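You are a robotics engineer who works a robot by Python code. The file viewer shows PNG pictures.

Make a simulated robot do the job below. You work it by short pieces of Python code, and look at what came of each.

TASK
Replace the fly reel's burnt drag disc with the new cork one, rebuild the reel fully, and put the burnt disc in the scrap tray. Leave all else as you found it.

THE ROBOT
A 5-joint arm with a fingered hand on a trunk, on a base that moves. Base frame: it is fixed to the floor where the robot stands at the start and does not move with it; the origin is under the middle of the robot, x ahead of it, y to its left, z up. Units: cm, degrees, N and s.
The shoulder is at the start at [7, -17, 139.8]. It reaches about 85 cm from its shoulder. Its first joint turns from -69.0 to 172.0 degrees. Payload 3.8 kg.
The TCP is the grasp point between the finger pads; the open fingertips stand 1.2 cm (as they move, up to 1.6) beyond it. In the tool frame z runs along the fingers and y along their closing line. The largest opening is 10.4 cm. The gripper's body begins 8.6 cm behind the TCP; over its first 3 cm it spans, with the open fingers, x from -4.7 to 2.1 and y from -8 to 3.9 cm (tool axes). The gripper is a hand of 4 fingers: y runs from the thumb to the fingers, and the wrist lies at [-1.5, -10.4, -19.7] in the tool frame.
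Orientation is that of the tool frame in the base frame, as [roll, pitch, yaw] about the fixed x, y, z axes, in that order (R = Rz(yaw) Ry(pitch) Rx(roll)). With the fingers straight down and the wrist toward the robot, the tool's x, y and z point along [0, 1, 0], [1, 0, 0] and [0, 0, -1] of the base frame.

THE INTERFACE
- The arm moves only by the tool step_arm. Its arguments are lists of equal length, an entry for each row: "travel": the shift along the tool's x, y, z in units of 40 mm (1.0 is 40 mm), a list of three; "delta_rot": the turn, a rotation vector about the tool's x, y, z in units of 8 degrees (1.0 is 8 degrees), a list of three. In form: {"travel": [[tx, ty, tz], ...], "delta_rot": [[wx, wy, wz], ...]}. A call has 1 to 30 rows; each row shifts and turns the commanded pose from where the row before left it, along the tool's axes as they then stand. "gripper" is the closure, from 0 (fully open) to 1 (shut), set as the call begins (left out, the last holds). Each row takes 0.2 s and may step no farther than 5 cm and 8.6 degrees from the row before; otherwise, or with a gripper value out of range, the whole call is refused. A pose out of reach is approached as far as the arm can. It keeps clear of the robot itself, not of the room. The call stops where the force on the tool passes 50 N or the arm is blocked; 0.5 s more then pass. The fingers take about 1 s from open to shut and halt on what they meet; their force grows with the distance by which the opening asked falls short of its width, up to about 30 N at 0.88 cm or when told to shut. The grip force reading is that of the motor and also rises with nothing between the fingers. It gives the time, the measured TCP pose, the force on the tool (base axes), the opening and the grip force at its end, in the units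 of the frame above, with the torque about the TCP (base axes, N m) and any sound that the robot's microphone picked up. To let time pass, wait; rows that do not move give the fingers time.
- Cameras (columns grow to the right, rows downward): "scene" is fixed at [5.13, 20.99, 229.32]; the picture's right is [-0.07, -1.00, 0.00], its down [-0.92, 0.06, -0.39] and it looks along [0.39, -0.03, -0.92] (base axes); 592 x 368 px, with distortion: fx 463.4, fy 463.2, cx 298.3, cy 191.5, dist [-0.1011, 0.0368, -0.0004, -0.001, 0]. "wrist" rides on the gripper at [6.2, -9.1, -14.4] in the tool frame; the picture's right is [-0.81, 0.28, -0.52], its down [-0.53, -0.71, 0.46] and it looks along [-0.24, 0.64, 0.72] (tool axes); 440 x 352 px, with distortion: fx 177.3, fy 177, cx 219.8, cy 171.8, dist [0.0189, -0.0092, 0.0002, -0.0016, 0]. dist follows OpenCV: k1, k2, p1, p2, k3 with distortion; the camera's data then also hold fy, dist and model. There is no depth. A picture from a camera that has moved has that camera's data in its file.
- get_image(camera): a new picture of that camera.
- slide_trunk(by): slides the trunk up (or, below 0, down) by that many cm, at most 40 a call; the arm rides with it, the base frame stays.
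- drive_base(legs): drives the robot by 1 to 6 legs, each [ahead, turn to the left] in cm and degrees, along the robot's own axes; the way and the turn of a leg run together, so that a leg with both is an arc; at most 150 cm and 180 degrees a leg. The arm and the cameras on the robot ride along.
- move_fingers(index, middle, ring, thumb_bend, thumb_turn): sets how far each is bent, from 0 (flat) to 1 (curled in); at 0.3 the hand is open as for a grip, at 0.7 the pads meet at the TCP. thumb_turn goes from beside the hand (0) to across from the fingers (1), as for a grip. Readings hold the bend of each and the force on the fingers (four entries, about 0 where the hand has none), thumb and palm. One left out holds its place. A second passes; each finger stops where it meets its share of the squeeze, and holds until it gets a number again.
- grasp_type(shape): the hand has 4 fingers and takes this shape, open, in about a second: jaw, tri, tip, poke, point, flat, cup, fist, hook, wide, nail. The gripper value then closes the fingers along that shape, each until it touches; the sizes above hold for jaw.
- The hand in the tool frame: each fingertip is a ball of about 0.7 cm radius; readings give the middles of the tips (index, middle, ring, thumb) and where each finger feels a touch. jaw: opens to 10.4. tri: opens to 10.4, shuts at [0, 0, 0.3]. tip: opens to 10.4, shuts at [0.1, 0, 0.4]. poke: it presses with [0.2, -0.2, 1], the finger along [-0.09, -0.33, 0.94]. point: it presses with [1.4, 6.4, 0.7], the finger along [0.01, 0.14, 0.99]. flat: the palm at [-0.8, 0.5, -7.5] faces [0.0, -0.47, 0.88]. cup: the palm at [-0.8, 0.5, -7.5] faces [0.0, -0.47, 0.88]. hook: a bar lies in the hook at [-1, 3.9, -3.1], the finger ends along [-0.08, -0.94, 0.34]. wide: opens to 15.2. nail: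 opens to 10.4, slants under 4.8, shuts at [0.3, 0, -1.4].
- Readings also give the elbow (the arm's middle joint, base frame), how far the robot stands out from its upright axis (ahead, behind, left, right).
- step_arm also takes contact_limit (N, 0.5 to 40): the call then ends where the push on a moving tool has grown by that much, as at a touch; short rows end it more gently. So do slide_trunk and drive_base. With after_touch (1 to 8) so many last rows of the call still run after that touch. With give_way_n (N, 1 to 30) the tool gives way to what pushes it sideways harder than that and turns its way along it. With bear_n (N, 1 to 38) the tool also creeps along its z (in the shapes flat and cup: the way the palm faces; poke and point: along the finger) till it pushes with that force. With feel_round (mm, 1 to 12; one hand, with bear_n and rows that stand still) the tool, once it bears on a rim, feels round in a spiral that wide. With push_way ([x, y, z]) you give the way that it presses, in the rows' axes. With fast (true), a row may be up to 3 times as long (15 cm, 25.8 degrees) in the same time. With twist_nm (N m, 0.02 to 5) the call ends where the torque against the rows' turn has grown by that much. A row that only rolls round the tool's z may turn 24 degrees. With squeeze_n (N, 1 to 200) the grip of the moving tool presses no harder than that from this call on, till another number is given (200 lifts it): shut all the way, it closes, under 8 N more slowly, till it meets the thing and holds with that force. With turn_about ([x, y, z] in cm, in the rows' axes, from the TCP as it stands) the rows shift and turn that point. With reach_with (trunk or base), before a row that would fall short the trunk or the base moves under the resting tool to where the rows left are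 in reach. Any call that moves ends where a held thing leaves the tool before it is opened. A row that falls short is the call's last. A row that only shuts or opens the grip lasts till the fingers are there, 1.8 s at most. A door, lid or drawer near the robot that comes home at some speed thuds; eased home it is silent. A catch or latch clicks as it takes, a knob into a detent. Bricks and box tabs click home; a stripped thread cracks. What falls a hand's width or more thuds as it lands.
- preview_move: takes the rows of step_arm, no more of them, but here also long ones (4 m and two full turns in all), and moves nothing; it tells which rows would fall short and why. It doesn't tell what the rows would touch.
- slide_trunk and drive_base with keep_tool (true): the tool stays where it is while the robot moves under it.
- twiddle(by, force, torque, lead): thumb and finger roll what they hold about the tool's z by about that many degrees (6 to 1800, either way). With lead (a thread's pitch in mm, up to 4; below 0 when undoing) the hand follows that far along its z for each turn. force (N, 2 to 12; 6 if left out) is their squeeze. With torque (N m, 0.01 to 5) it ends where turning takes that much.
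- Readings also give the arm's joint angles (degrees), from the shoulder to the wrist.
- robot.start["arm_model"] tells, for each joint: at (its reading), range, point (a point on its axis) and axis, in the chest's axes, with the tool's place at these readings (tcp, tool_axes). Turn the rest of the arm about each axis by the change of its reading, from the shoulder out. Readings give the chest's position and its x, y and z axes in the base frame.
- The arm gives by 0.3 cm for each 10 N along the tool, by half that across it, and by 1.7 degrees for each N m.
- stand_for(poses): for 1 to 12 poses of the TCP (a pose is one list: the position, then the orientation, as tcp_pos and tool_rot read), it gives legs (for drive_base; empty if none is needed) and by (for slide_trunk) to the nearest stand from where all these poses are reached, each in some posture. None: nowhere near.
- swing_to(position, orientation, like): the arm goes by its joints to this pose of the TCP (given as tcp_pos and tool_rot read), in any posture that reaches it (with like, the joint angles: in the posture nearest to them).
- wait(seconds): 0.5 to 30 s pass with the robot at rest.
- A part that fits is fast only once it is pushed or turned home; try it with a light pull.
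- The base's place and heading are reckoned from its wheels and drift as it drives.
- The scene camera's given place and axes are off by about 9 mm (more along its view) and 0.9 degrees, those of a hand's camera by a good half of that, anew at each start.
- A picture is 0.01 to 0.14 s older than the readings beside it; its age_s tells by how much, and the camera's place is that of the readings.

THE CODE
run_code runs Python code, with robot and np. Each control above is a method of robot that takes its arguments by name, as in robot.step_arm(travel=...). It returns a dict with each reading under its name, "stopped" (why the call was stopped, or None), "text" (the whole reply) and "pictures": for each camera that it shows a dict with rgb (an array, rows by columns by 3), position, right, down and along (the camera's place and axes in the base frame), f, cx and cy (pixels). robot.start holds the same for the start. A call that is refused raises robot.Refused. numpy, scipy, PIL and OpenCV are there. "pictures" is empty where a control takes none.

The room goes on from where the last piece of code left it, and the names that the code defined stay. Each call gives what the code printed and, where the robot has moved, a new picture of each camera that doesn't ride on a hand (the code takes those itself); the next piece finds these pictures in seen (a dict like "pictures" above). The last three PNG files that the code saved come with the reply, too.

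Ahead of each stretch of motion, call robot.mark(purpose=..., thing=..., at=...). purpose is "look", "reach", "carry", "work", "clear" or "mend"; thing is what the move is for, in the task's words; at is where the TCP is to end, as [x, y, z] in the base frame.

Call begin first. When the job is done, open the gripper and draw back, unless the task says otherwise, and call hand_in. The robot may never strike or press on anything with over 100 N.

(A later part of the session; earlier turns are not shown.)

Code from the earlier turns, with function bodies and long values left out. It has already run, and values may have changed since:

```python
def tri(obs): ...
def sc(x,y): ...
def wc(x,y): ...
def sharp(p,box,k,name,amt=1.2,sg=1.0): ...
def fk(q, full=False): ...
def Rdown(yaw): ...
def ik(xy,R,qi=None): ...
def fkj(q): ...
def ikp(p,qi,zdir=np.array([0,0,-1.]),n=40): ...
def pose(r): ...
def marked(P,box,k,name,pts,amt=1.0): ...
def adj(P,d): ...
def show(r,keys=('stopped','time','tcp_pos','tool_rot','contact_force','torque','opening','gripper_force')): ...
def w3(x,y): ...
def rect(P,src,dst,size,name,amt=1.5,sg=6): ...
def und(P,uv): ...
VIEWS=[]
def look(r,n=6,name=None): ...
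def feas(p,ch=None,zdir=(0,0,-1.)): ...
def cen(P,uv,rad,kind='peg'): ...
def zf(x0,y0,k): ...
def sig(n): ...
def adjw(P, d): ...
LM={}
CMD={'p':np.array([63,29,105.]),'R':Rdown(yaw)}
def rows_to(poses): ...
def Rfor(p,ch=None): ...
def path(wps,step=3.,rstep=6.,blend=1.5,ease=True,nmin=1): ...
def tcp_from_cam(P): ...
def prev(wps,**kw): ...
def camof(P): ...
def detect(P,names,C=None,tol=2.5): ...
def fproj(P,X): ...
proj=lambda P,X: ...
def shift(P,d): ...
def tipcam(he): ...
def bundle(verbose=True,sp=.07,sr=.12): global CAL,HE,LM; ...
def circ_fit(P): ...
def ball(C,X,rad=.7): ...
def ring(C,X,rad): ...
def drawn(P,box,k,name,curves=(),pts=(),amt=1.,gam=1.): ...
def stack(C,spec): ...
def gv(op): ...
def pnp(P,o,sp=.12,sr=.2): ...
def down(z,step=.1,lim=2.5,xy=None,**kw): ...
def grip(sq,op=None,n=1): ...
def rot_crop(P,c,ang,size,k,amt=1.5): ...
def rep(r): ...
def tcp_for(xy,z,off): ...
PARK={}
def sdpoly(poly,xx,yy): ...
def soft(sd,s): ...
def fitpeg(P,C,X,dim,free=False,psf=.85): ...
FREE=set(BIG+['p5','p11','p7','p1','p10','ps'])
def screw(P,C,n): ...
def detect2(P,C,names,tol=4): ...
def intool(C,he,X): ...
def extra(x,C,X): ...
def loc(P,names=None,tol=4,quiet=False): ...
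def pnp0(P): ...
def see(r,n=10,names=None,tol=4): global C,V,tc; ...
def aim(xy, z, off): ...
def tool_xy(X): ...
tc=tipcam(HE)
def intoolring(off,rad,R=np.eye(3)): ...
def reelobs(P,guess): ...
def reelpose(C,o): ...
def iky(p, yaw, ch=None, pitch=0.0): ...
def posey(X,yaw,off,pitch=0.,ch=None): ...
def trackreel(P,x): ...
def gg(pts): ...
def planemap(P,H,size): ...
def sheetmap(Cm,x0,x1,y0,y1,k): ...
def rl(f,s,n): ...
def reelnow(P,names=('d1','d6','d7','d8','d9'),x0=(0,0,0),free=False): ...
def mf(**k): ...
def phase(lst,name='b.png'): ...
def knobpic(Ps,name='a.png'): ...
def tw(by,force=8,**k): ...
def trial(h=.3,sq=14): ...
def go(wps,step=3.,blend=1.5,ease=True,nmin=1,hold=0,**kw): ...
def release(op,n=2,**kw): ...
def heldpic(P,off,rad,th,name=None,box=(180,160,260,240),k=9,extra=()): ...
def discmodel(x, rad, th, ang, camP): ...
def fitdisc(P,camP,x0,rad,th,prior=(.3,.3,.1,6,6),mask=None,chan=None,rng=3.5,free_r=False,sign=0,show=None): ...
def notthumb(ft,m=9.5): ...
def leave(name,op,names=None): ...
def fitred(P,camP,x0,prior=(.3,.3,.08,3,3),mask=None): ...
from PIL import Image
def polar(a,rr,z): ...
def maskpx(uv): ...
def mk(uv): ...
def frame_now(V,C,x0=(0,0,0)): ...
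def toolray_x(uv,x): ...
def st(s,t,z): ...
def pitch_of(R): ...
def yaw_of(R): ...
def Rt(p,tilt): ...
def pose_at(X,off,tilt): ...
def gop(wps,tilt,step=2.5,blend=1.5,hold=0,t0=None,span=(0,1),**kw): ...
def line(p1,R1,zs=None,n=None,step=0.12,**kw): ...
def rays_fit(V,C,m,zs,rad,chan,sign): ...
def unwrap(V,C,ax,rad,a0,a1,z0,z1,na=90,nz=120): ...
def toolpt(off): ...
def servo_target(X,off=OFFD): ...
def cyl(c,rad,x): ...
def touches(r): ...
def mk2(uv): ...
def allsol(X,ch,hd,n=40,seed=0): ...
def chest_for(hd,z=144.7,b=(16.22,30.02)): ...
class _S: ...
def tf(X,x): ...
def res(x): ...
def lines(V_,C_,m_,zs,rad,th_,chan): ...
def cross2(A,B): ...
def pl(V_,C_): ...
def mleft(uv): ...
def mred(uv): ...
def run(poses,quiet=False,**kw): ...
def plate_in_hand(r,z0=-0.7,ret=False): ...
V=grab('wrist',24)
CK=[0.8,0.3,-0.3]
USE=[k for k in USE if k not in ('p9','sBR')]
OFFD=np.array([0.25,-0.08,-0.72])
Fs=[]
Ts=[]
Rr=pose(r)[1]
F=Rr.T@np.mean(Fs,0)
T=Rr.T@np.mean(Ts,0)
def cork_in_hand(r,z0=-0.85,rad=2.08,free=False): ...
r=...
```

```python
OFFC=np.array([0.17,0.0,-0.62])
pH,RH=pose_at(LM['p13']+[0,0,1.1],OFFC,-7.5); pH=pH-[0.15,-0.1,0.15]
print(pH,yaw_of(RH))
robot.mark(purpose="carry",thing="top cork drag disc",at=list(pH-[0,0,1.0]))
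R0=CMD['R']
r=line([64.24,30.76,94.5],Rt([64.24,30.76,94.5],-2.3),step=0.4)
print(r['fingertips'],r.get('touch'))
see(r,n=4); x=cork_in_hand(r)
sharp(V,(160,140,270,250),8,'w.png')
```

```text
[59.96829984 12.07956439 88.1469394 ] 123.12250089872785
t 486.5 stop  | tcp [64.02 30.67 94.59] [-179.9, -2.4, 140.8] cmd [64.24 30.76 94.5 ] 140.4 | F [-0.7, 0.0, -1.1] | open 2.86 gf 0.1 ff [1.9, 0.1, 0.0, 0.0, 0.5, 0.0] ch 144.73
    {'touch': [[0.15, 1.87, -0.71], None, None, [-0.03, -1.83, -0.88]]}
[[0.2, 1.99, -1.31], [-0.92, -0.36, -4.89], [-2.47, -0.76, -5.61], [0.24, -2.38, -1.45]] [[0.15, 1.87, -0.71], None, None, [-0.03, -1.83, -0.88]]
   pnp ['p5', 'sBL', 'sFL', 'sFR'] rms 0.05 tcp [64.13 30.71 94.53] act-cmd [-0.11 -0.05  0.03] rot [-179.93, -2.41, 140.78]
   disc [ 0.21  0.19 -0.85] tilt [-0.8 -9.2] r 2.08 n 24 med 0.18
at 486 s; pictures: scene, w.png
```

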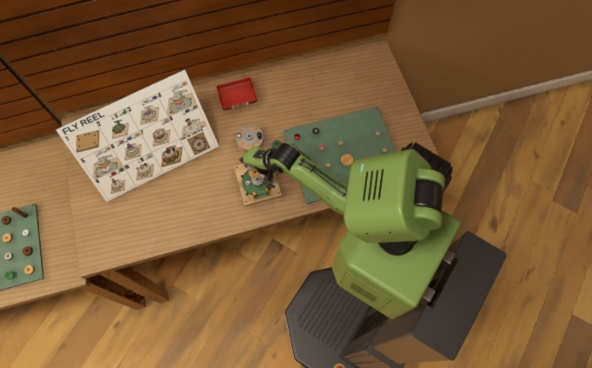

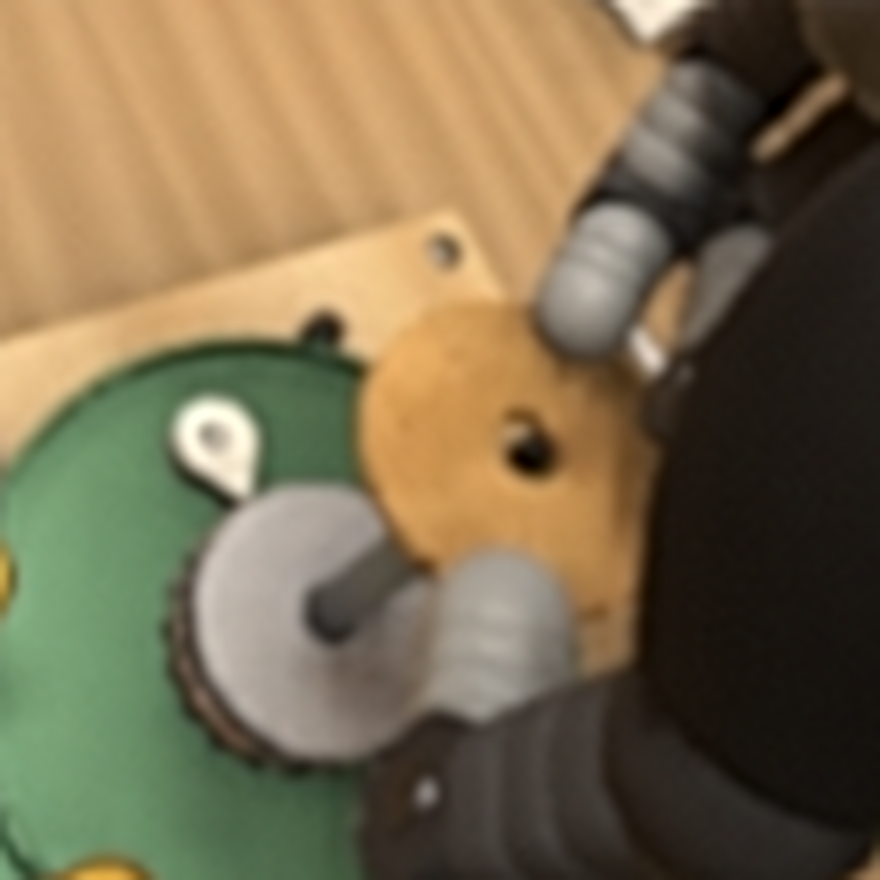

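```python
OFFC=np.array([0.17,0.15,-0.62])
pH,RH=pose_at(LM['p13']+[0,0,1.1],OFFC,-7.5); pH=pH-[0.15,-0.1,0.1]
r=gop([[62.8,23.0,94.5],[pH[0]+0.2,pH[1]+1.5,91.0],pH],-7.5,step=1.6,blend=2.0)
print(r['fingertips'],r.get('touch'))
see(r,n=8,names=['p12','p13','sBL','sFR','sFL','p8']); x=cork_in_hand(r)
drawn(V,(150,130,290,270),7,'w.png',[fitdisc.curve]);
```

```text
t 490.6 stop stopped in row 18: the held thing left the tool; the commanded pose is | tcp [59.81 12.1  88.78] [-180.0, -7.0, 124.0] cmd [59.81 12.1  88.78] 124.0 | F [-0.2, 0.8, 0.2] | open 3.18 gf 0.0 ff [0.9, 0.0, 0.0, 0.0, 0.0, 0.0] ch 144.73
    {'touch': [[0.12, 2.17, -0.85], None, None, None]}
Traceback (most recent call last):
  File "code210", line 3, in <module>
    r=gop([[62.8,23.0,94.5],[pH[0]+0.2,pH[1]+1.5,91.0],pH],-7.5,step=1.6,blend=2.0)
  File "code134", line 25, in gop
    if r['stopped'] and 'contact_limit' not in kw: raise RuntimeError(r['stopped'])
                                                   ^^^^^^^^^^^^^^^^^^^^^^^^^^^^^^^^
RuntimeError: stopped in row 18: the held thing left the tool; the commanded pose is now the measured one
at 491 s; pictures: scene
```

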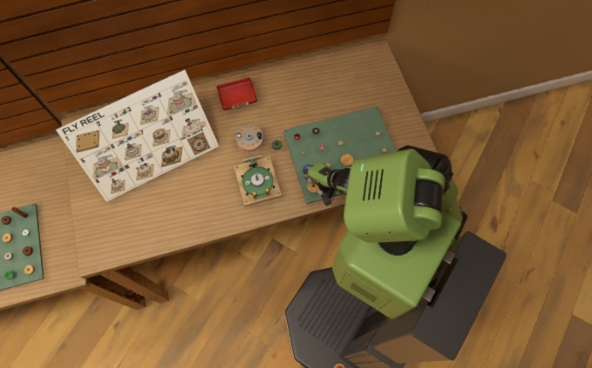

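```python
r=robot.wait(seconds=0.5); print(r['mean force'],r['opening'],r['finger forces'],r['fingertips'],r.get('touch'))
see(r,n=8,names=['p12','p13','sBL','sFR','sFL','p8'])
sharp(V,(150,130,290,270),7,'w.png')
Image.fromarray(V['rgb']).resize((880,704),Image.LANCZOS).save('f.png')
x=cork_in_hand(r)
```

```text
[-0.31, 0.03, -0.07] 3.12 [1.0, 0.0, 0.0, 0.1, 0.0, 0.1] [[0.22, 2.27, -1.27], [-0.88, -0.39, -4.68], [-2.47, -0.76, -5.61], [0.19, -2.31, -1.53]] [[0.08, 2.27, -0.69], None, None, None]
   pnp ['sFR'] rms 0.01 tcp [59.82 12.16 88.9 ] act-cmd [0.01 0.06 0.12] rot [-179.93, -7.33, 124.14]
   disc [ 0.15  0.37 -0.85] tilt [ -0.6 -12.9] r 2.08 n 38 med 0.08
at 491 s; pictures: scene, w.png, f.png
```

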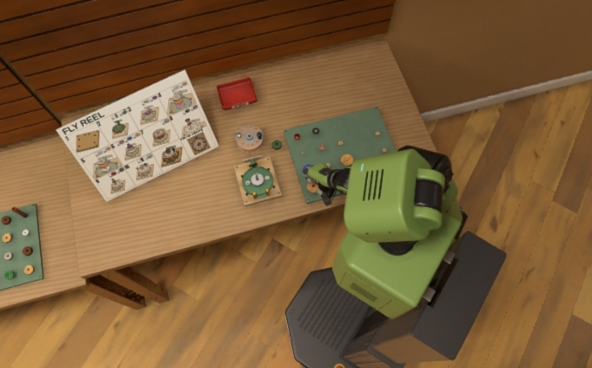

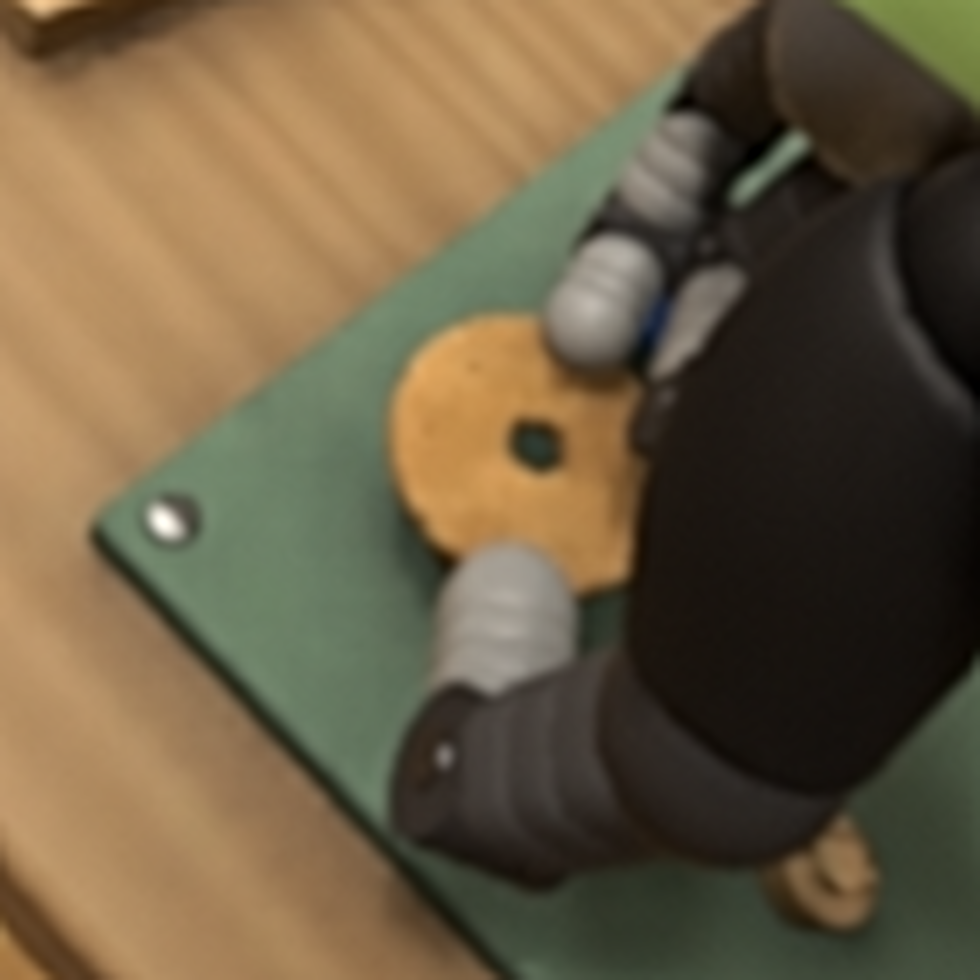

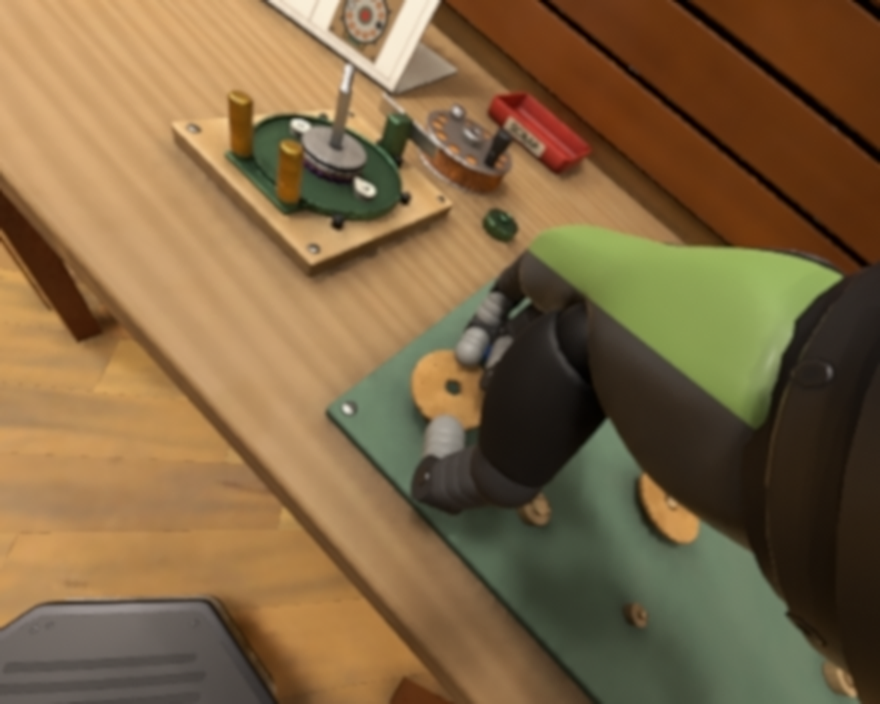

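```python
for names in (['p12','sFR','sFL','sBR','p8','mFL'],['sFR','sFL','sBR','mFL']):
    C=loc(V,names,6)
pts=[proj(C,LM[k])[0] for k in ['p12','p13','sFR','sFL','sBR','p8','mFL','p11']]
drawn(V,(70,50,340,330),4,'w.png',pts=pts);
```

```text
   pnp ['sFR', 'mFL'] rms 0.07 tcp [59.86 12.16 88.91] act-cmd [0.05 0.06 0.13] rot [-179.92, -7.27, 124.27]
   pnp ['sFR', 'mFL'] rms 0.07 tcp [59.86 12.16 88.91] act-cmd [0.05 0.06 0.13] rot [-179.92, -7.27, 124.27]
at 491 s; pictures: w.png
```

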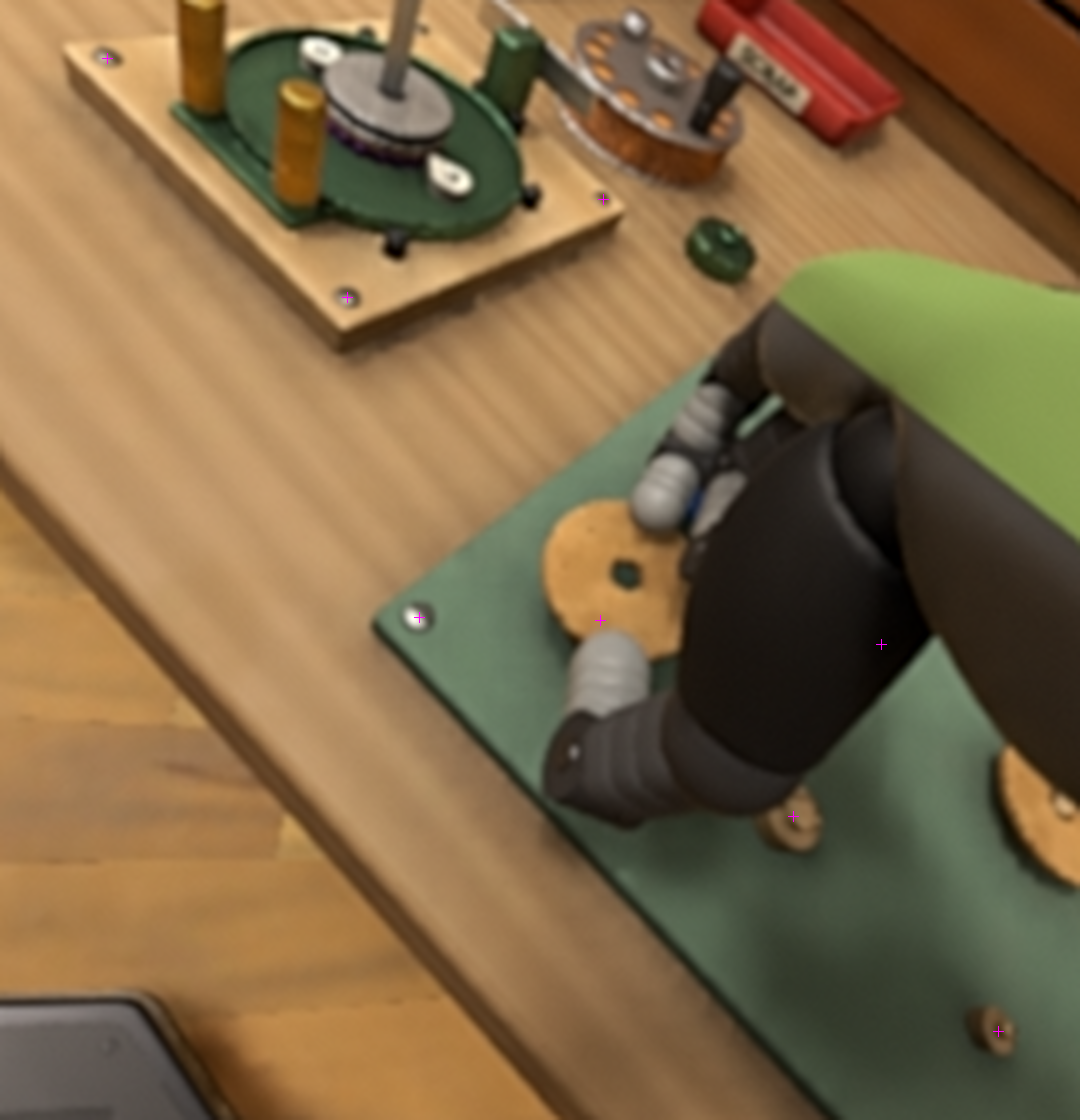

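```python
xf=cork_in_hand(r,free=True); x=cork_in_hand(r)
OFFC=np.array([x[0]-0.04,x[1],-0.62])
print('underside at',toolpt(OFFC).round(2),'p13',LM['p13'])
tgt=servo_target(LM['p13']+[0,0,0.15],OFFC); print(tgt)
robot.mark(purpose="carry",thing="top cork drag disc",at=list(tgt))
mid=tgt+[0,0,0.7]
Rr=CMD['R']
r=run([(CMD['p']+(mid-CMD['p'])*u,Rt(mid,-7.5)) for u in (0.35,0.7,1,1)],gripper=gv(3.1))
see(r,n=8,names=['sFR','mFL','p11']); x=cork_in_hand(r)
OFFC=np.array([x[0]-0.04,x[1],-0.62]); print('underside at',toolpt(OFFC).round(2), r.get('touch'))
drawn(V,(170,150,270,250),8,'w.png',[fitdisc.curve],pts=proj(C,[LM['p13'],LM['p13']+[0,0,0.45]]));
```

```text
disc [ 0.12  0.42 -0.73] tilt [ -1.1 -10.5] r 2.08 n 38 med 0.08
   disc [ 0.15  0.37 -0.85] tilt [ -0.6 -12.9] r 2.08 n 38 med 0.08
underside at [60.14 12.39 89.53] p13 [60.07045857 12.05288982 87.8338339 ]
[59.73577303 11.76210193 87.23031239]
t 492.1 stop  | tcp [59.76 11.84 87.96] [179.7, -7.7, 123.8] cmd [59.74 11.76 87.93] 123.5 | F [0.3, 0.3, 0.6] | open 3.15 gf 0.0 ff [0.8, 0.0, 0.1, 0.0, 0.0, 0.0] ch 144.73
    {'touch': [[0.12, 2.25, -0.83], None, None, None]}
   pnp ['sFR', 'mFL', 'p11'] rms 0.09 tcp [59.77 11.92 88.06] act-cmd [0.04 0.15 0.13] rot [179.66, -7.74, 123.87]
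   disc [ 0.15  0.31 -0.85] tilt [ 1.6 -9.8] r 2.08 n 39 med 0.08
underside at [60.02 12.11 88.7 ] [[0.12, 2.25, -0.83], None, None, None]
at 492 s; pictures: scene, w.png
```

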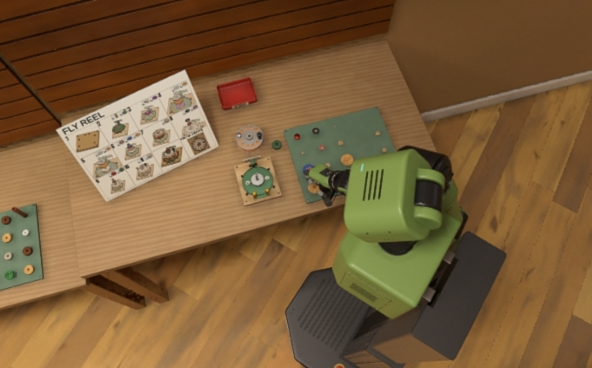

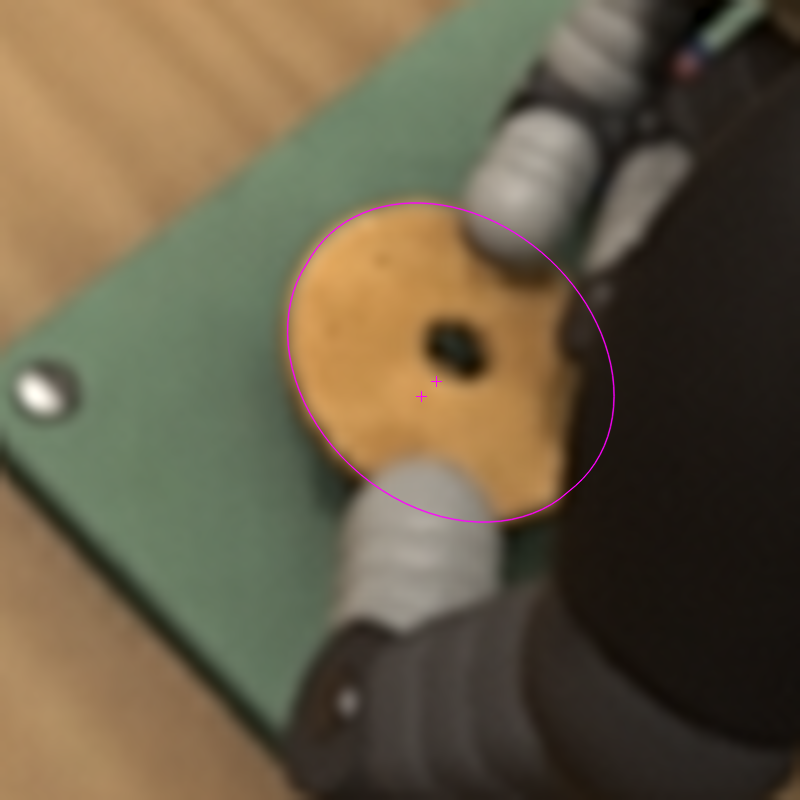

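```python
tgt=servo_target(LM['p13']+[0,0,0.05],OFFC); print(tgt)
r=line(tgt,CMD['R'],step=0.2,gripper=gv(3.1))
see(r,n=8,names=['sFR','mFL','p11']); x=cork_in_hand(r)
OFFC=np.array([x[0]-0.04,x[1],-0.62]); print('underside at',toolpt(OFFC).round(2), r.get('touch'))
drawn(V,(170,150,270,250),8,'w.png',[fitdisc.curve],pts=proj(C,[LM['p13']+[0,0,0.45]]));
```

```text
[59.78893307 11.7012627  87.1178478 ]
t 493.6 stop  | tcp [59.86 11.7  87.08] [179.8, -7.7, 123.8] cmd [59.79 11.7  87.12] 123.5 | F [-0.1, 0.5, 0.0] | open 3.15 gf 0.0 ff [0.0, 0.0, 0.0, 0.1, 0.0, 0.0] ch 144.73
   pnp ['sFR', 'mFL', 'p11'] rms 0.05 tcp [59.8  11.73 87.21] act-cmd [0.02 0.03 0.09] rot [179.84, -7.8, 123.87]
   disc [ 0.24  0.47 -0.85] tilt [25.7  2.3] r 2.08 n 35 med 0.22
underside at [60.13 12.09 87.85] None
at 494 s; pictures: scene, w.png
```

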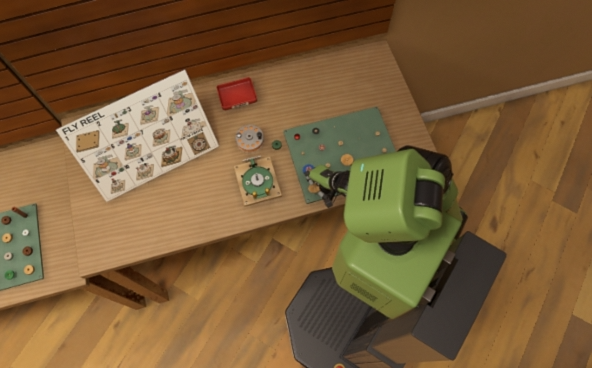

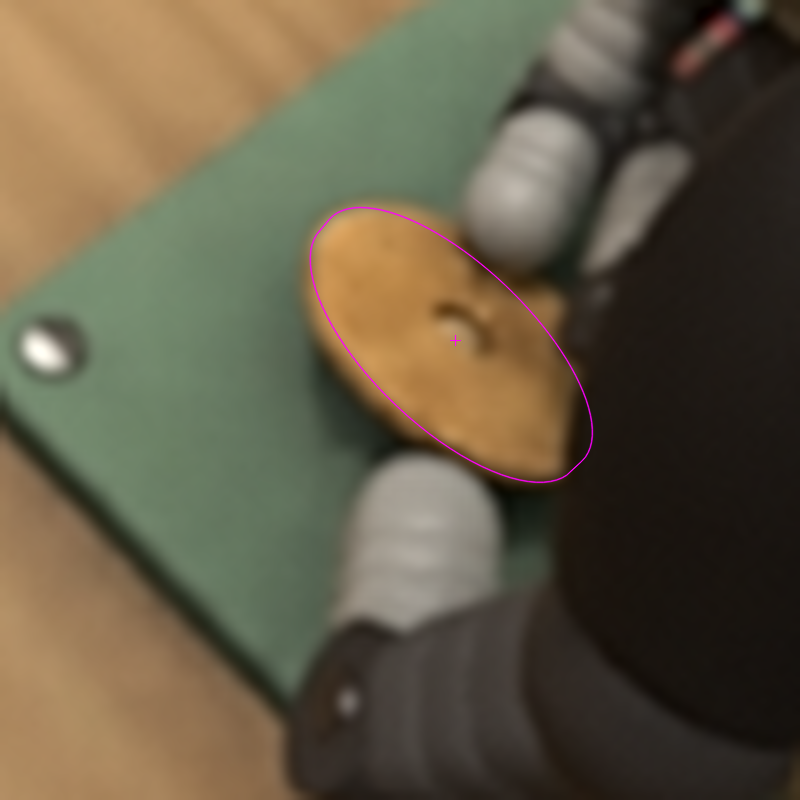

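```python
robot.mark(purpose="clear",thing="top cork drag disc",at=list(CMD['p']+[0,0,0.3]))
r=line(CMD['p']+[0,0,0.3],CMD['R'],n=3,gripper=gv(4.6),squeeze_n=200)
see(r,n=8,names=['sFR','mFL','p11'])
x=fitdisc(V,C,LM['p13']+[0,0,0.24],2.08,0.2,prior=(0.5,0.5,0.01,30,30),chan=CK,sign=-1,mask=notthumb(r['fingertips']))
drawn(V,(170,150,270,250),8,'w.png',[fitdisc.curve],pts=proj(C,[LM['p13']+[0,0,0.45]]));
```

```text
t 494.7 stop  | tcp [59.68 11.78 87.61] [179.8, -7.7, 123.8] cmd [59.79 11.7  87.42] 123.5 | F [0.6, 0.4, 0.3] | open 4.58 gf 0.1 ff [0.0, 0.1, 0.0, 0.1, 0.0, 0.0] ch 144.73
   pnp ['sFR', 'mFL', 'p11'] rms 0.05 tcp [59.83 11.84 87.53] act-cmd [0.04 0.14 0.11] rot [179.76, -7.74, 123.88]
   disc [60.06 12.01 88.08] tilt [-0.6  1.1] r 2.08 n 60 med 0.09
at 495 s; pictures: scene, w.png
```

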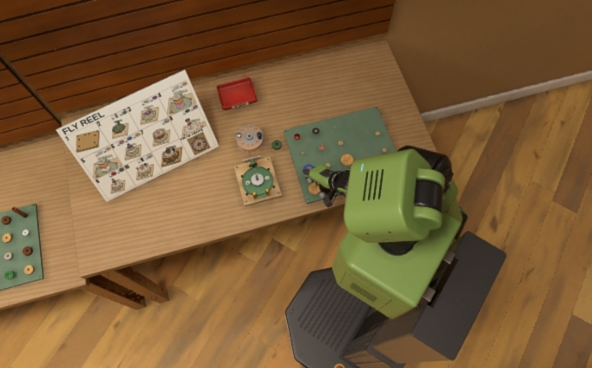

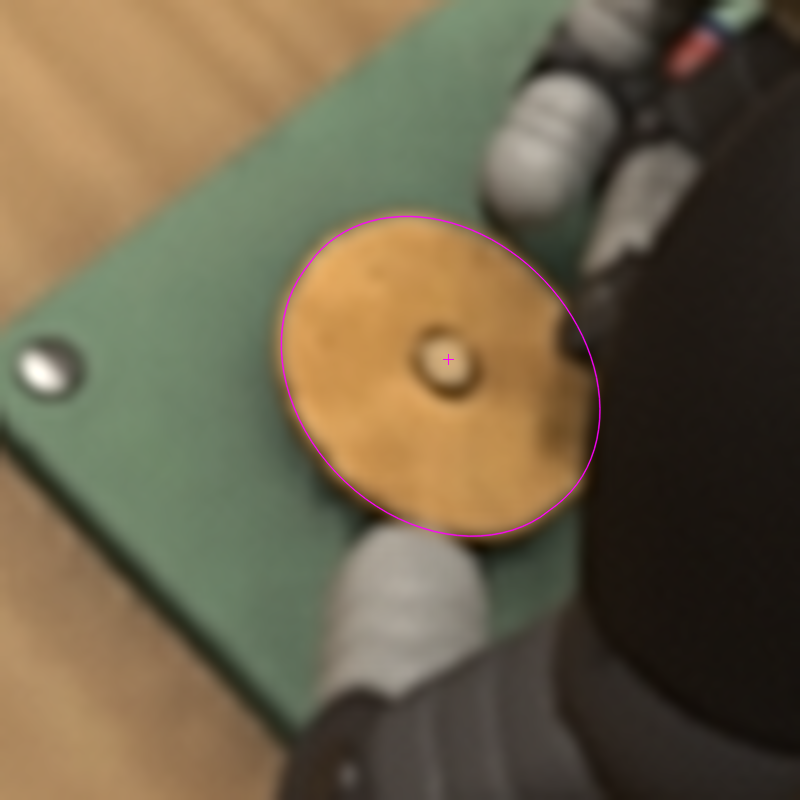

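```python
PARK['cork']=dict(p=CMD['p'].copy(),R=CMD['R'].copy(),X=x[:3].copy())
for k in ('p13',):
    if k in USE: USE.remove(k)
    FREE.discard(k)
robot.mark(purpose="reach",thing="upper steel drag disc",at=[64.24,30.72,88.25])
p=CMD['p'].copy()
r=gop([p+[0,0,3.0],[62.6,22.5,94.3],[64.24,30.73,94.3],[64.24,30.73,92.5]],-2.3,step=2.2,blend=1.2,span=(0.1,0.8),gripper=gv(4.5))
r=line([64.24,30.73,88.9],Rt([64.24,30.73,88.9],-2.3),step=0.6)
see(r,names=['p5','sBL','sFL','sFR'])
print('OFFD at',toolpt(OFFD).round(2))
x=fitdisc(V,C,np.array([64.15,30.77,89.36]),2.08,0.0,prior=(0.3,0.3,0.01,1,1),chan=[0.3,0.2,0.6],sign=-1,free_r=True,mask=notthumb(r['fingertips']))
drawn(V,(160,150,270,250),8,'w.png',[fitdisc.curve]);
```

```text
t 498.0 stop  | tcp [64.26 30.79 92.64] [-179.9, -2.6, 140.4] cmd [64.24 30.73 92.5 ] 140.3 | F [-0.1, -1.0, 0.1] | open 4.58 gf 0.1 ff [0.1, 0.0, 0.0, 0.0, 0.1, 0.0] ch 144.73
t 499.7 stop  | tcp [64.36 30.76 89.01] [-179.9, -2.5, 140.4] cmd [64.24 30.73 88.9 ] 140.3 | F [-0.5, 0.0, -0.2] | open 4.58 gf 0.0 ff [0.0, 0.0, 0.0, 0.0, 0.1, 0.0] ch 144.73
   pnp ['p5', 'sFL', 'sFR'] rms 0.06 tcp [64.31 30.83 89.1 ] act-cmd [0.07 0.1  0.2 ] rot [-179.85, -2.6, 140.42]
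OFFD at [64.09 30.91 89.83]
   disc [64.08 30.67 89.36] tilt [-0.  -0.5] r 2.09 n 53 med 0.07
at 500 s; pictures: scene, w.png
```

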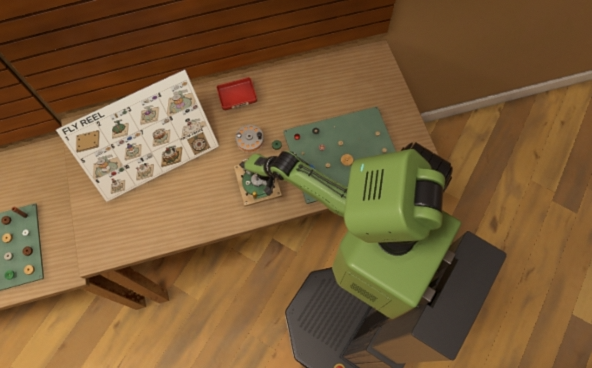

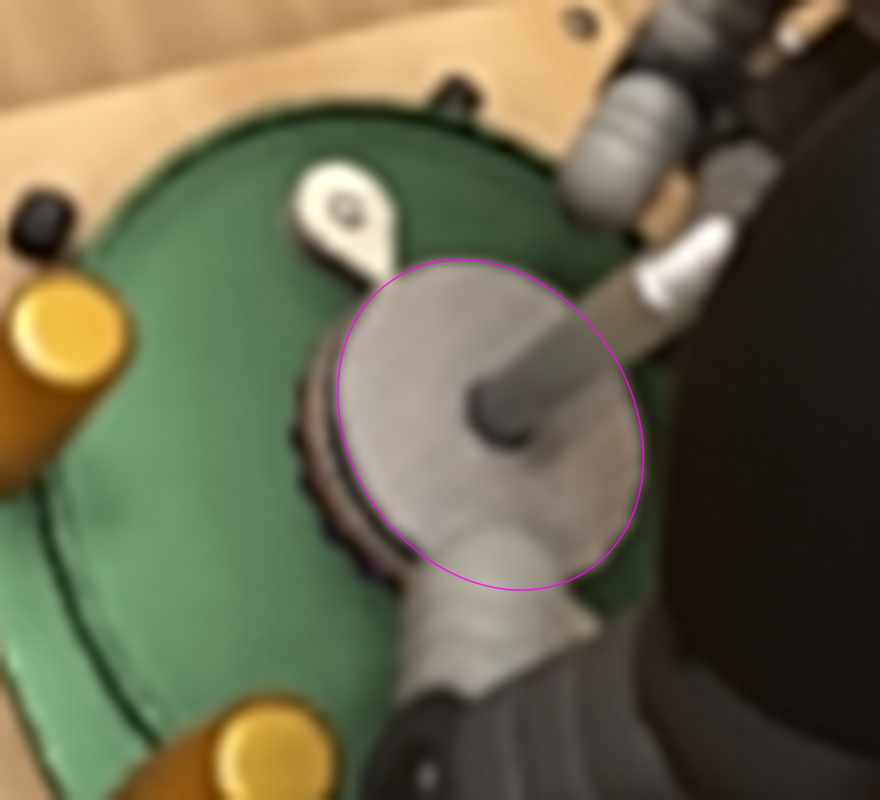

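```python
tgt=servo_target([64.10,30.71,89.20]); print(tgt)
r=line(tgt,CMD['R'],step=0.2)
see(r,names=['p5','sBL','sFL','sFR'])
print('OFFD at',toolpt(OFFD).round(2))
x=fitdisc(V,C,np.array([64.1,30.7,89.36]),2.09,0.0,prior=(0.3,0.3,0.01,1,1),chan=[0.3,0.2,0.6],sign=-1,mask=notthumb(r['fingertips'])); print(tool_xy(x[:3]))
drawn(V,(160,150,270,250),8,'w.png',[fitdisc.curve]);
```

```text
[64.18511227 30.47824715 88.20906566]
t 500.8 stop  | tcp [64.1  30.6  88.44] [-179.9, -2.4, 140.2] cmd [64.19 30.48 88.21] 140.3 | F [0.9, 0.3, 0.1] | open 4.58 gf 0.2 ff [0.0, 0.1, 0.0, 0.0, 0.0, 0.0] ch 144.73
   pnp ['p5', 'sFL', 'sFR'] rms 0.05 tcp [64.25 30.54 88.4 ] act-cmd [0.07 0.07 0.19] rot [-179.92, -2.48, 140.34]
OFFD at [64.03 30.62 89.13]
   disc [64.08 30.67 89.36] tilt [-0.2 -0.6] r 2.09 n 56 med 0.16
[ 0.26 -0.01 -0.95]
at 501 s; pictures: scene, w.png
```

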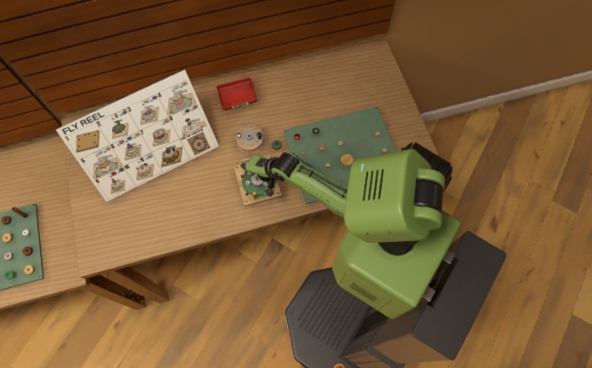

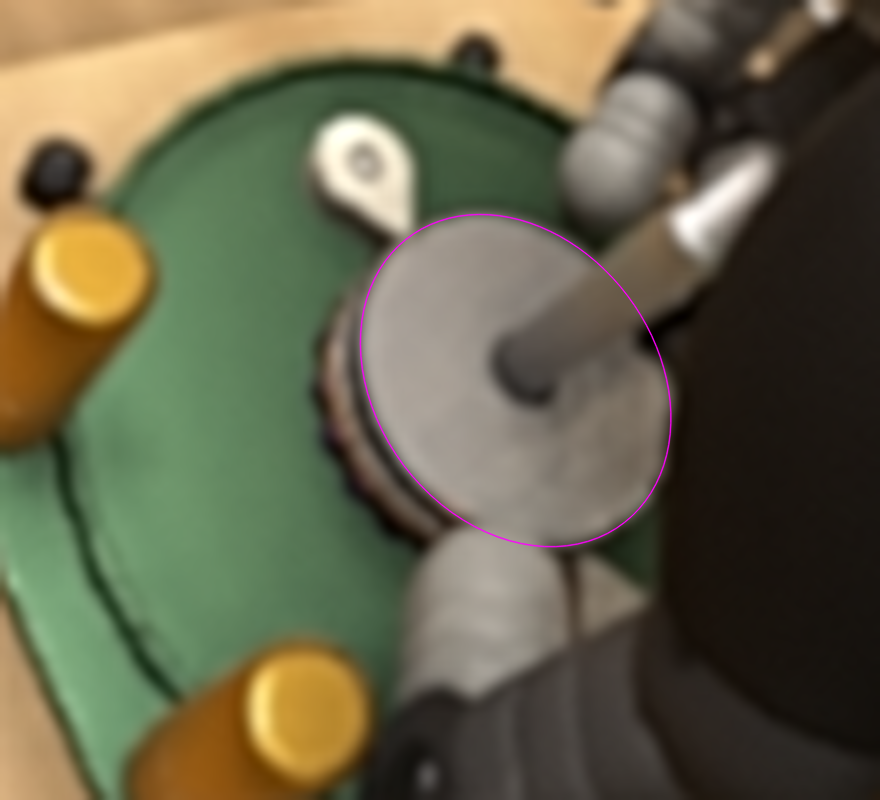

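```python
r=grip(5,3.2,n=2); print(r.get('touch'), r.get('mean force'))
see(r,names=['p5','sBL','sFL','sFR']); touches(r)
print('OFFD at',toolpt(OFFD).round(2))
ST=[0.3,0.2,0.6]
x=fitdisc(V,C,np.array([64.1,30.7,89.36]),2.09,0.0,prior=(0.3,0.3,0.01,1,1),chan=ST,sign=-1,mask=notthumb(r['fingertips'])); print(tool_xy(x[:3]))
drawn(V,(160,150,270,250),8,'w.png',[fitdisc.curve]);
```

```text
t 502.3 stop  | tcp [64.1  30.58 88.48] [-179.9, -2.4, 140.2] cmd [64.19 30.48 88.21] 140.3 | F [0.0, -0.5, 1.3] | open 2.96 gf 1.5 ff [0.7, 0.0, 0.1, 0.1, 0.6, 0.1] ch 144.73
    {'mean force': [-0.11, 0.62, 0.82], 'touch': [[0.43, 1.9, -0.86], None, None, [-0.13, -2.2, -0.76]]}
   tips [[0.33, 1.91, -1.45], [-0.83, -0.41, -5.31], [-2.44, -0.61, -6.12], [0.09, -2.19, -1.55]]
[[0.43, 1.9, -0.86], None, None, [-0.13, -2.2, -0.76]] [-0.11, 0.62, 0.82]
   pnp ['p5', 'sFL', 'sFR'] rms 0.06 tcp [64.25 30.51 88.44] act-cmd [0.06 0.03 0.23] rot [-179.91, -2.49, 140.34]
   touch world [65.16 32.23 89.31] r 1.80 dir 55.4
   touch world [62.97 28.72 89.2 ] r 2.35 dir -119.9
OFFD at [64.03 30.59 89.17]
   disc [63.86 30.54 89.36] tilt [-0.1 -0.1] r 2.09 n 41 med 0.07
[ 0.35 -0.23 -0.91]
at 502 s; pictures: scene, w.png
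```

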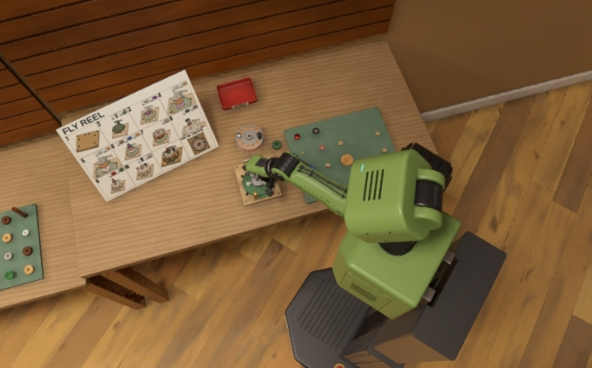

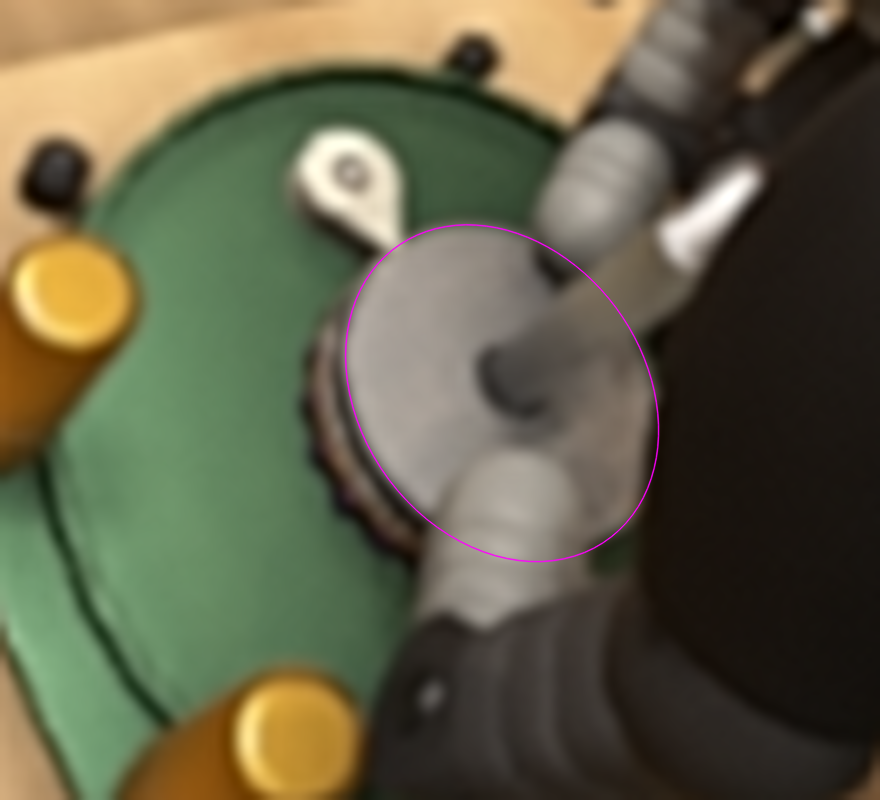

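```python
robot.mark(purpose="carry",thing="upper steel drag disc",at=[64.2,30.5,89.5])
r=line(CMD['p']+[0,0,1.3],CMD['R'],step=0.2)
print(r['fingertips'],r.get('touch'))
see(r,names=['p5','sBL','sFL','sFR']); touches(r)
def steel_in_hand(r,z0=-0.88,free=False):
    return fitdisc(V,tc,np.array([0.3,-0.15,z0,0,0]),2.09,0.0,prior=(0.5,0.5,0.3 if free else 0.01,30,30),chan=ST,sign=-1,mask=notthumb(r['fingertips']))
axn2,th,_=frame_now(V,C)
x=steel_in_hand(r)
drawn(V,(160,150,270,250),8,'w.png',[fitdisc.curve]);
```

```text
t 503.4 stop stopped in row 4: the held thing left the tool; the commanded pose is  | tcp [64.2  30.43 88.68] [-179.9, -2.4, 140.2] cmd [64.2  30.43 88.68] 140.2 | F [-0.3, 0.1, -0.2] | open 3.28 gf 0.1 ff [0.0, 0.0, 0.0, 0.0, 0.0, 0.1] ch 144.73
[[0.16, 2.44, -1.4], [-0.92, -0.38, -4.76], [-2.56, -0.69, -5.5], [0.17, -2.4, -1.5]] None
   pnp ['p5', 'sFL', 'sFR'] rms 0.08 tcp [64.23 30.48 88.58] act-cmd [ 0.03  0.05 -0.1 ] rot [-179.95, -2.53, 140.35]
   disc [58.45 31.6  91.1 ] tilt [ 0.  -0.1] r 0.50 n 90 med 0.08
   disc [59.38 27.42 91.1 ] tilt [-8.9 -0.1] r 0.52 n 90 med 0.09
frame axis [64.04 30.71] turn 0.9 dist 4.25 4.29
   disc [ 0.39 -0.27 -0.88] tilt [ 0.6 -2. ] r 2.09 n 48 med 0.08
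at 503 s; pictures: scene, w.png
```

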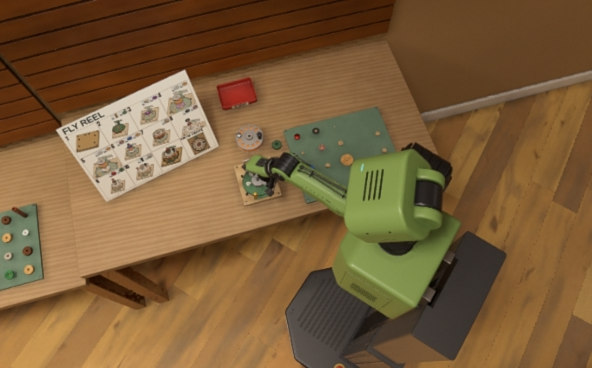

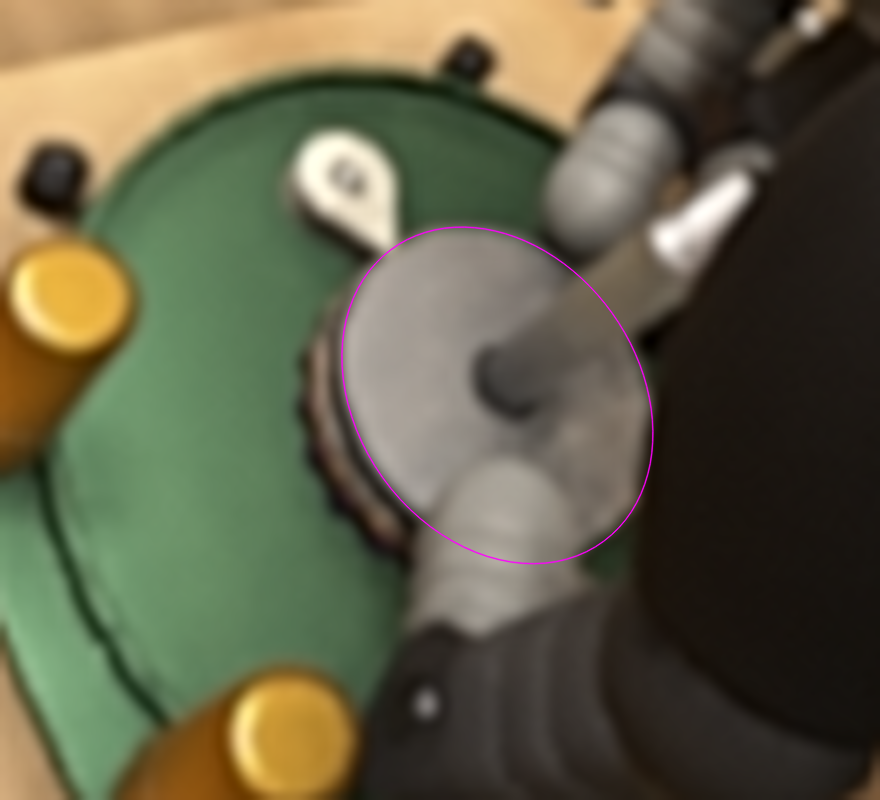

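```python
for i,Vv in enumerate(VIEWS[-13:]): print(i-13,Vv['r']['time'],Vv['C']['position'].round(2),list(Vv['o']))
def edgepts(Vv,x0,rad,chan,mask=None):
    x=fitdisc(Vv,Vv['C'],np.array(x0),rad,0.0,prior=(0.4,0.4,0.01,0.3,0.3),chan=chan,sign=-1,free_r=True,mask=mask)
    return fitdisc.E.copy(),fitdisc.curve.copy(),x,fitdisc.r
ims=[]
for Vv in VIEWS[-13:]:
    if 491<=Vv['r']['time']<495:
        Cc=Vv['C']=loc(Vv,['sFR','mFL','p11','sFL','sBR'],5,quiet=True); print(list(Vv['o']))
        E,cu,x,rr=edgepts(Vv,[64.08,30.67,89.36],2.09,ST)
        u=proj(Cc,[64.08,30.67,89.36])[0].round().astype(int)
        ims.append(drawn(Vv,(u[0]-25,u[1]-22,u[0]+25,u[1]+22),12,None,[ring(Cc,[64.08,30.67,89.36],2.09)]))
Image.fromarray(np.vstack([np.hstack(ims[:2]),np.hstack(ims[2:4])])).save('w.png')
```

```text
-13 481.5 [ 54.25  26.91 103.97] ['p5', 'sBL', 'sFL', 'sFR']
-12 482.2 [ 54.26  26.91 103.99] ['p5', 'sBL', 'sFL', 'sFR']
-11 482.9 [ 54.26  26.91 103.99] ['p5', 'sBL', 'sFL', 'sFR']
-10 483.6 [ 54.26  26.9  103.99] ['p5', 'sBL', 'sFL', 'sFR']
-9 486.5 [ 54.16  26.93 108.71] ['p5', 'sBL', 'sFL', 'sFR']
-8 491.2 [ 49.91  10.36 103.48] ['sFR', 'mFL']
-7 492.1 [ 49.79  10.04 102.61] ['sFR', 'mFL', 'p11']
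-6 493.6 [ 49.87   9.86 101.79] ['sFR', 'mFL', 'p11']
-5 494.7 [ 49.87   9.97 102.09] ['sFR', 'mFL', 'p11']
-4 499.7 [ 54.36  27.1  103.31] ['p5', 'sFL', 'sFR']
-3 500.8 [ 54.27  26.83 102.58] ['p5', 'sFL', 'sFR']
-2 502.3 [ 54.27  26.8  102.62] ['p5', 'sFL', 'sFR']
-1 503.4 [ 54.25  26.76 102.76] ['p5', 'sFL', 'sFR']
['sFR', 'mFL', 'p11']
   disc [64.11 30.73 89.36] tilt [ 1.2 -1.6] r 2.10 n 76 med 0.08
['sFR', 'mFL', 'p11', 'sFL']
   disc [64.1  30.67 89.36] tilt [ 0.8 -1.6] r 2.11 n 77 med 0.08
['sFR', 'mFL', 'p11']
   disc [64.08 30.67 89.36] tilt [ 1.5 -1.5] r 2.07 n 76 med 0.16
['sFR', 'mFL', 'p11', 'sFL']
   disc [64.08 30.65 89.36] tilt [ 1.2 -1.7] r 2.08 n 77 med 0.16
at 503 s; pictures: w.png
```

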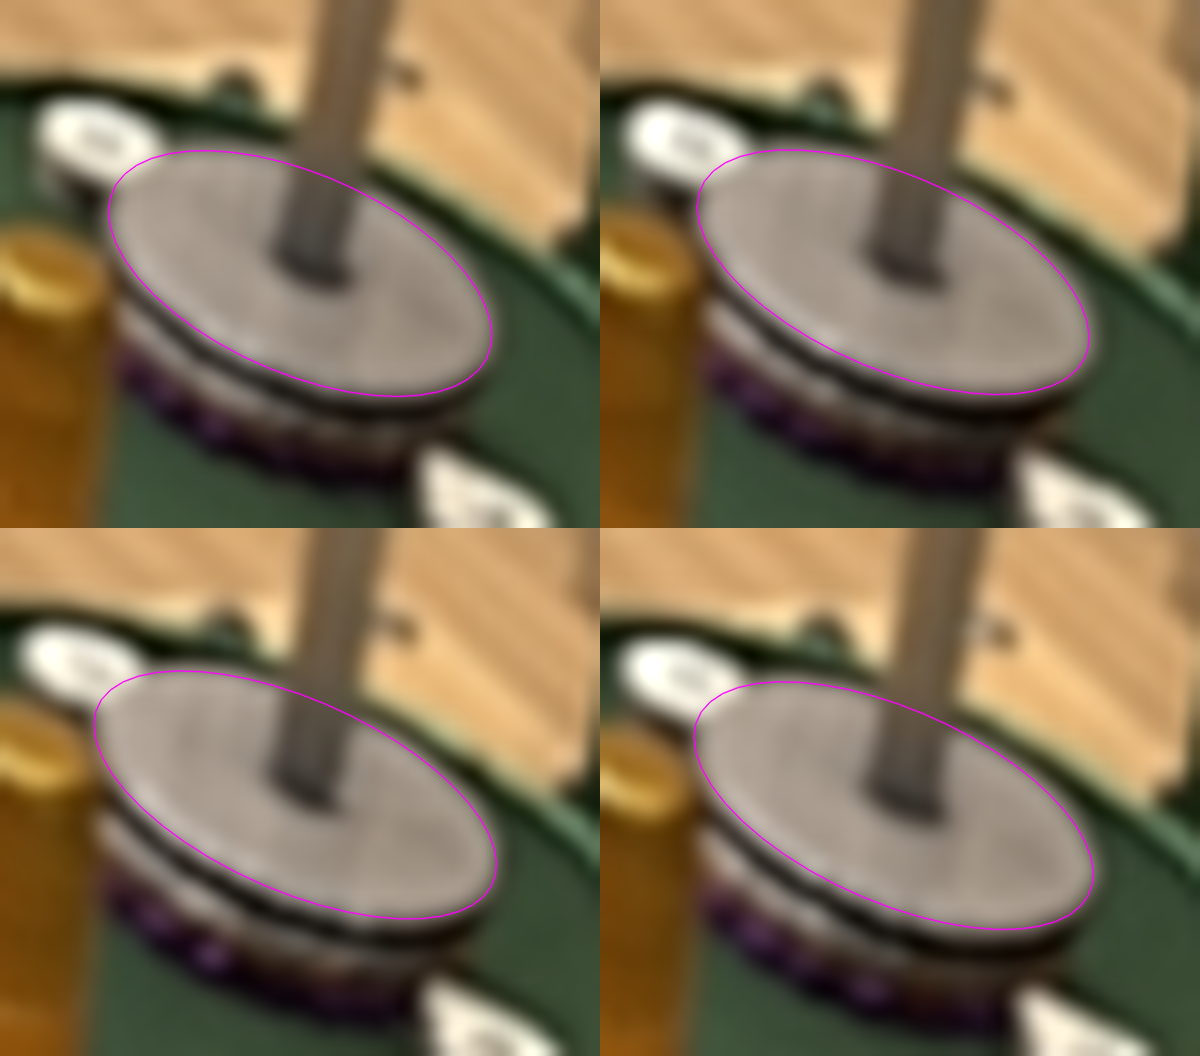

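```python
C=loc(V,['p5','sFL','sFR'])
axn=np.array([63.93,30.62])
tgt=servo_target([63.90,30.58,89.15]); print(tgt)
robot.mark(purpose="mend",thing="upper steel drag disc",at=list(tgt))
p=CMD['p'].copy(); Rr=Rt(tgt,-2.3)
r=run([(p,Rr),(p+(tgt-p)*0.3,Rr),(p+(tgt-p)*0.7,Rr),(tgt,Rr)],gripper=gv(4.3),squeeze_n=200)
see(r,names=['p5','sBL','sFL','sFR'])
print('OFFD at',toolpt(OFFD).round(2),r['fingertips'])
x=fitdisc(V,C,np.array([63.9,30.55,89.36]),2.09,0.0,prior=(0.3,0.3,0.01,1,1),chan=ST,sign=-1,mask=notthumb(r['fingertips'])); print(tool_xy(x[:3]))
drawn(V,(160,150,270,250),8,'w.png',[fitdisc.curve,ring(C,[axn[0],axn[1],89.36],0.42)]);
```

```text
pnp ['p5', 'sFL', 'sFR'] rms 0.08 tcp [64.23 30.48 88.58] act-cmd [ 0.03  0.05 -0.1 ] rot [-179.95, -2.53, 140.35]
[64.02947234 30.39442229 88.45900894]
t 504.3 stop  | tcp [64.05 30.45 88.53] [-179.9, -2.6, 140.3] cmd [64.03 30.39 88.46] 140.2 | F [0.1, -0.8, -0.5] | open 4.37 gf 0.2 ff [0.0, 0.0, 0.0, 0.0, 0.0, 0.1] ch 144.73
   pnp ['p5', 'sFL', 'sFR'] rms 0.09 tcp [64.16 30.48 88.48] act-cmd [0.13 0.08 0.02] rot [-179.92, -2.5, 140.39]
OFFD at [63.94 30.56 89.21] [[0.01, 2.9, -1.35], [-0.92, -0.38, -4.76], [-2.56, -0.69, -5.5], [0.05, -2.98, -1.52]]
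   disc [63.87 30.56 89.36] tilt [ 0.1 -0.2] r 2.09 n 52 med 0.13
[ 0.31 -0.13 -0.87]
at 504 s; pictures: scene, w.png
```

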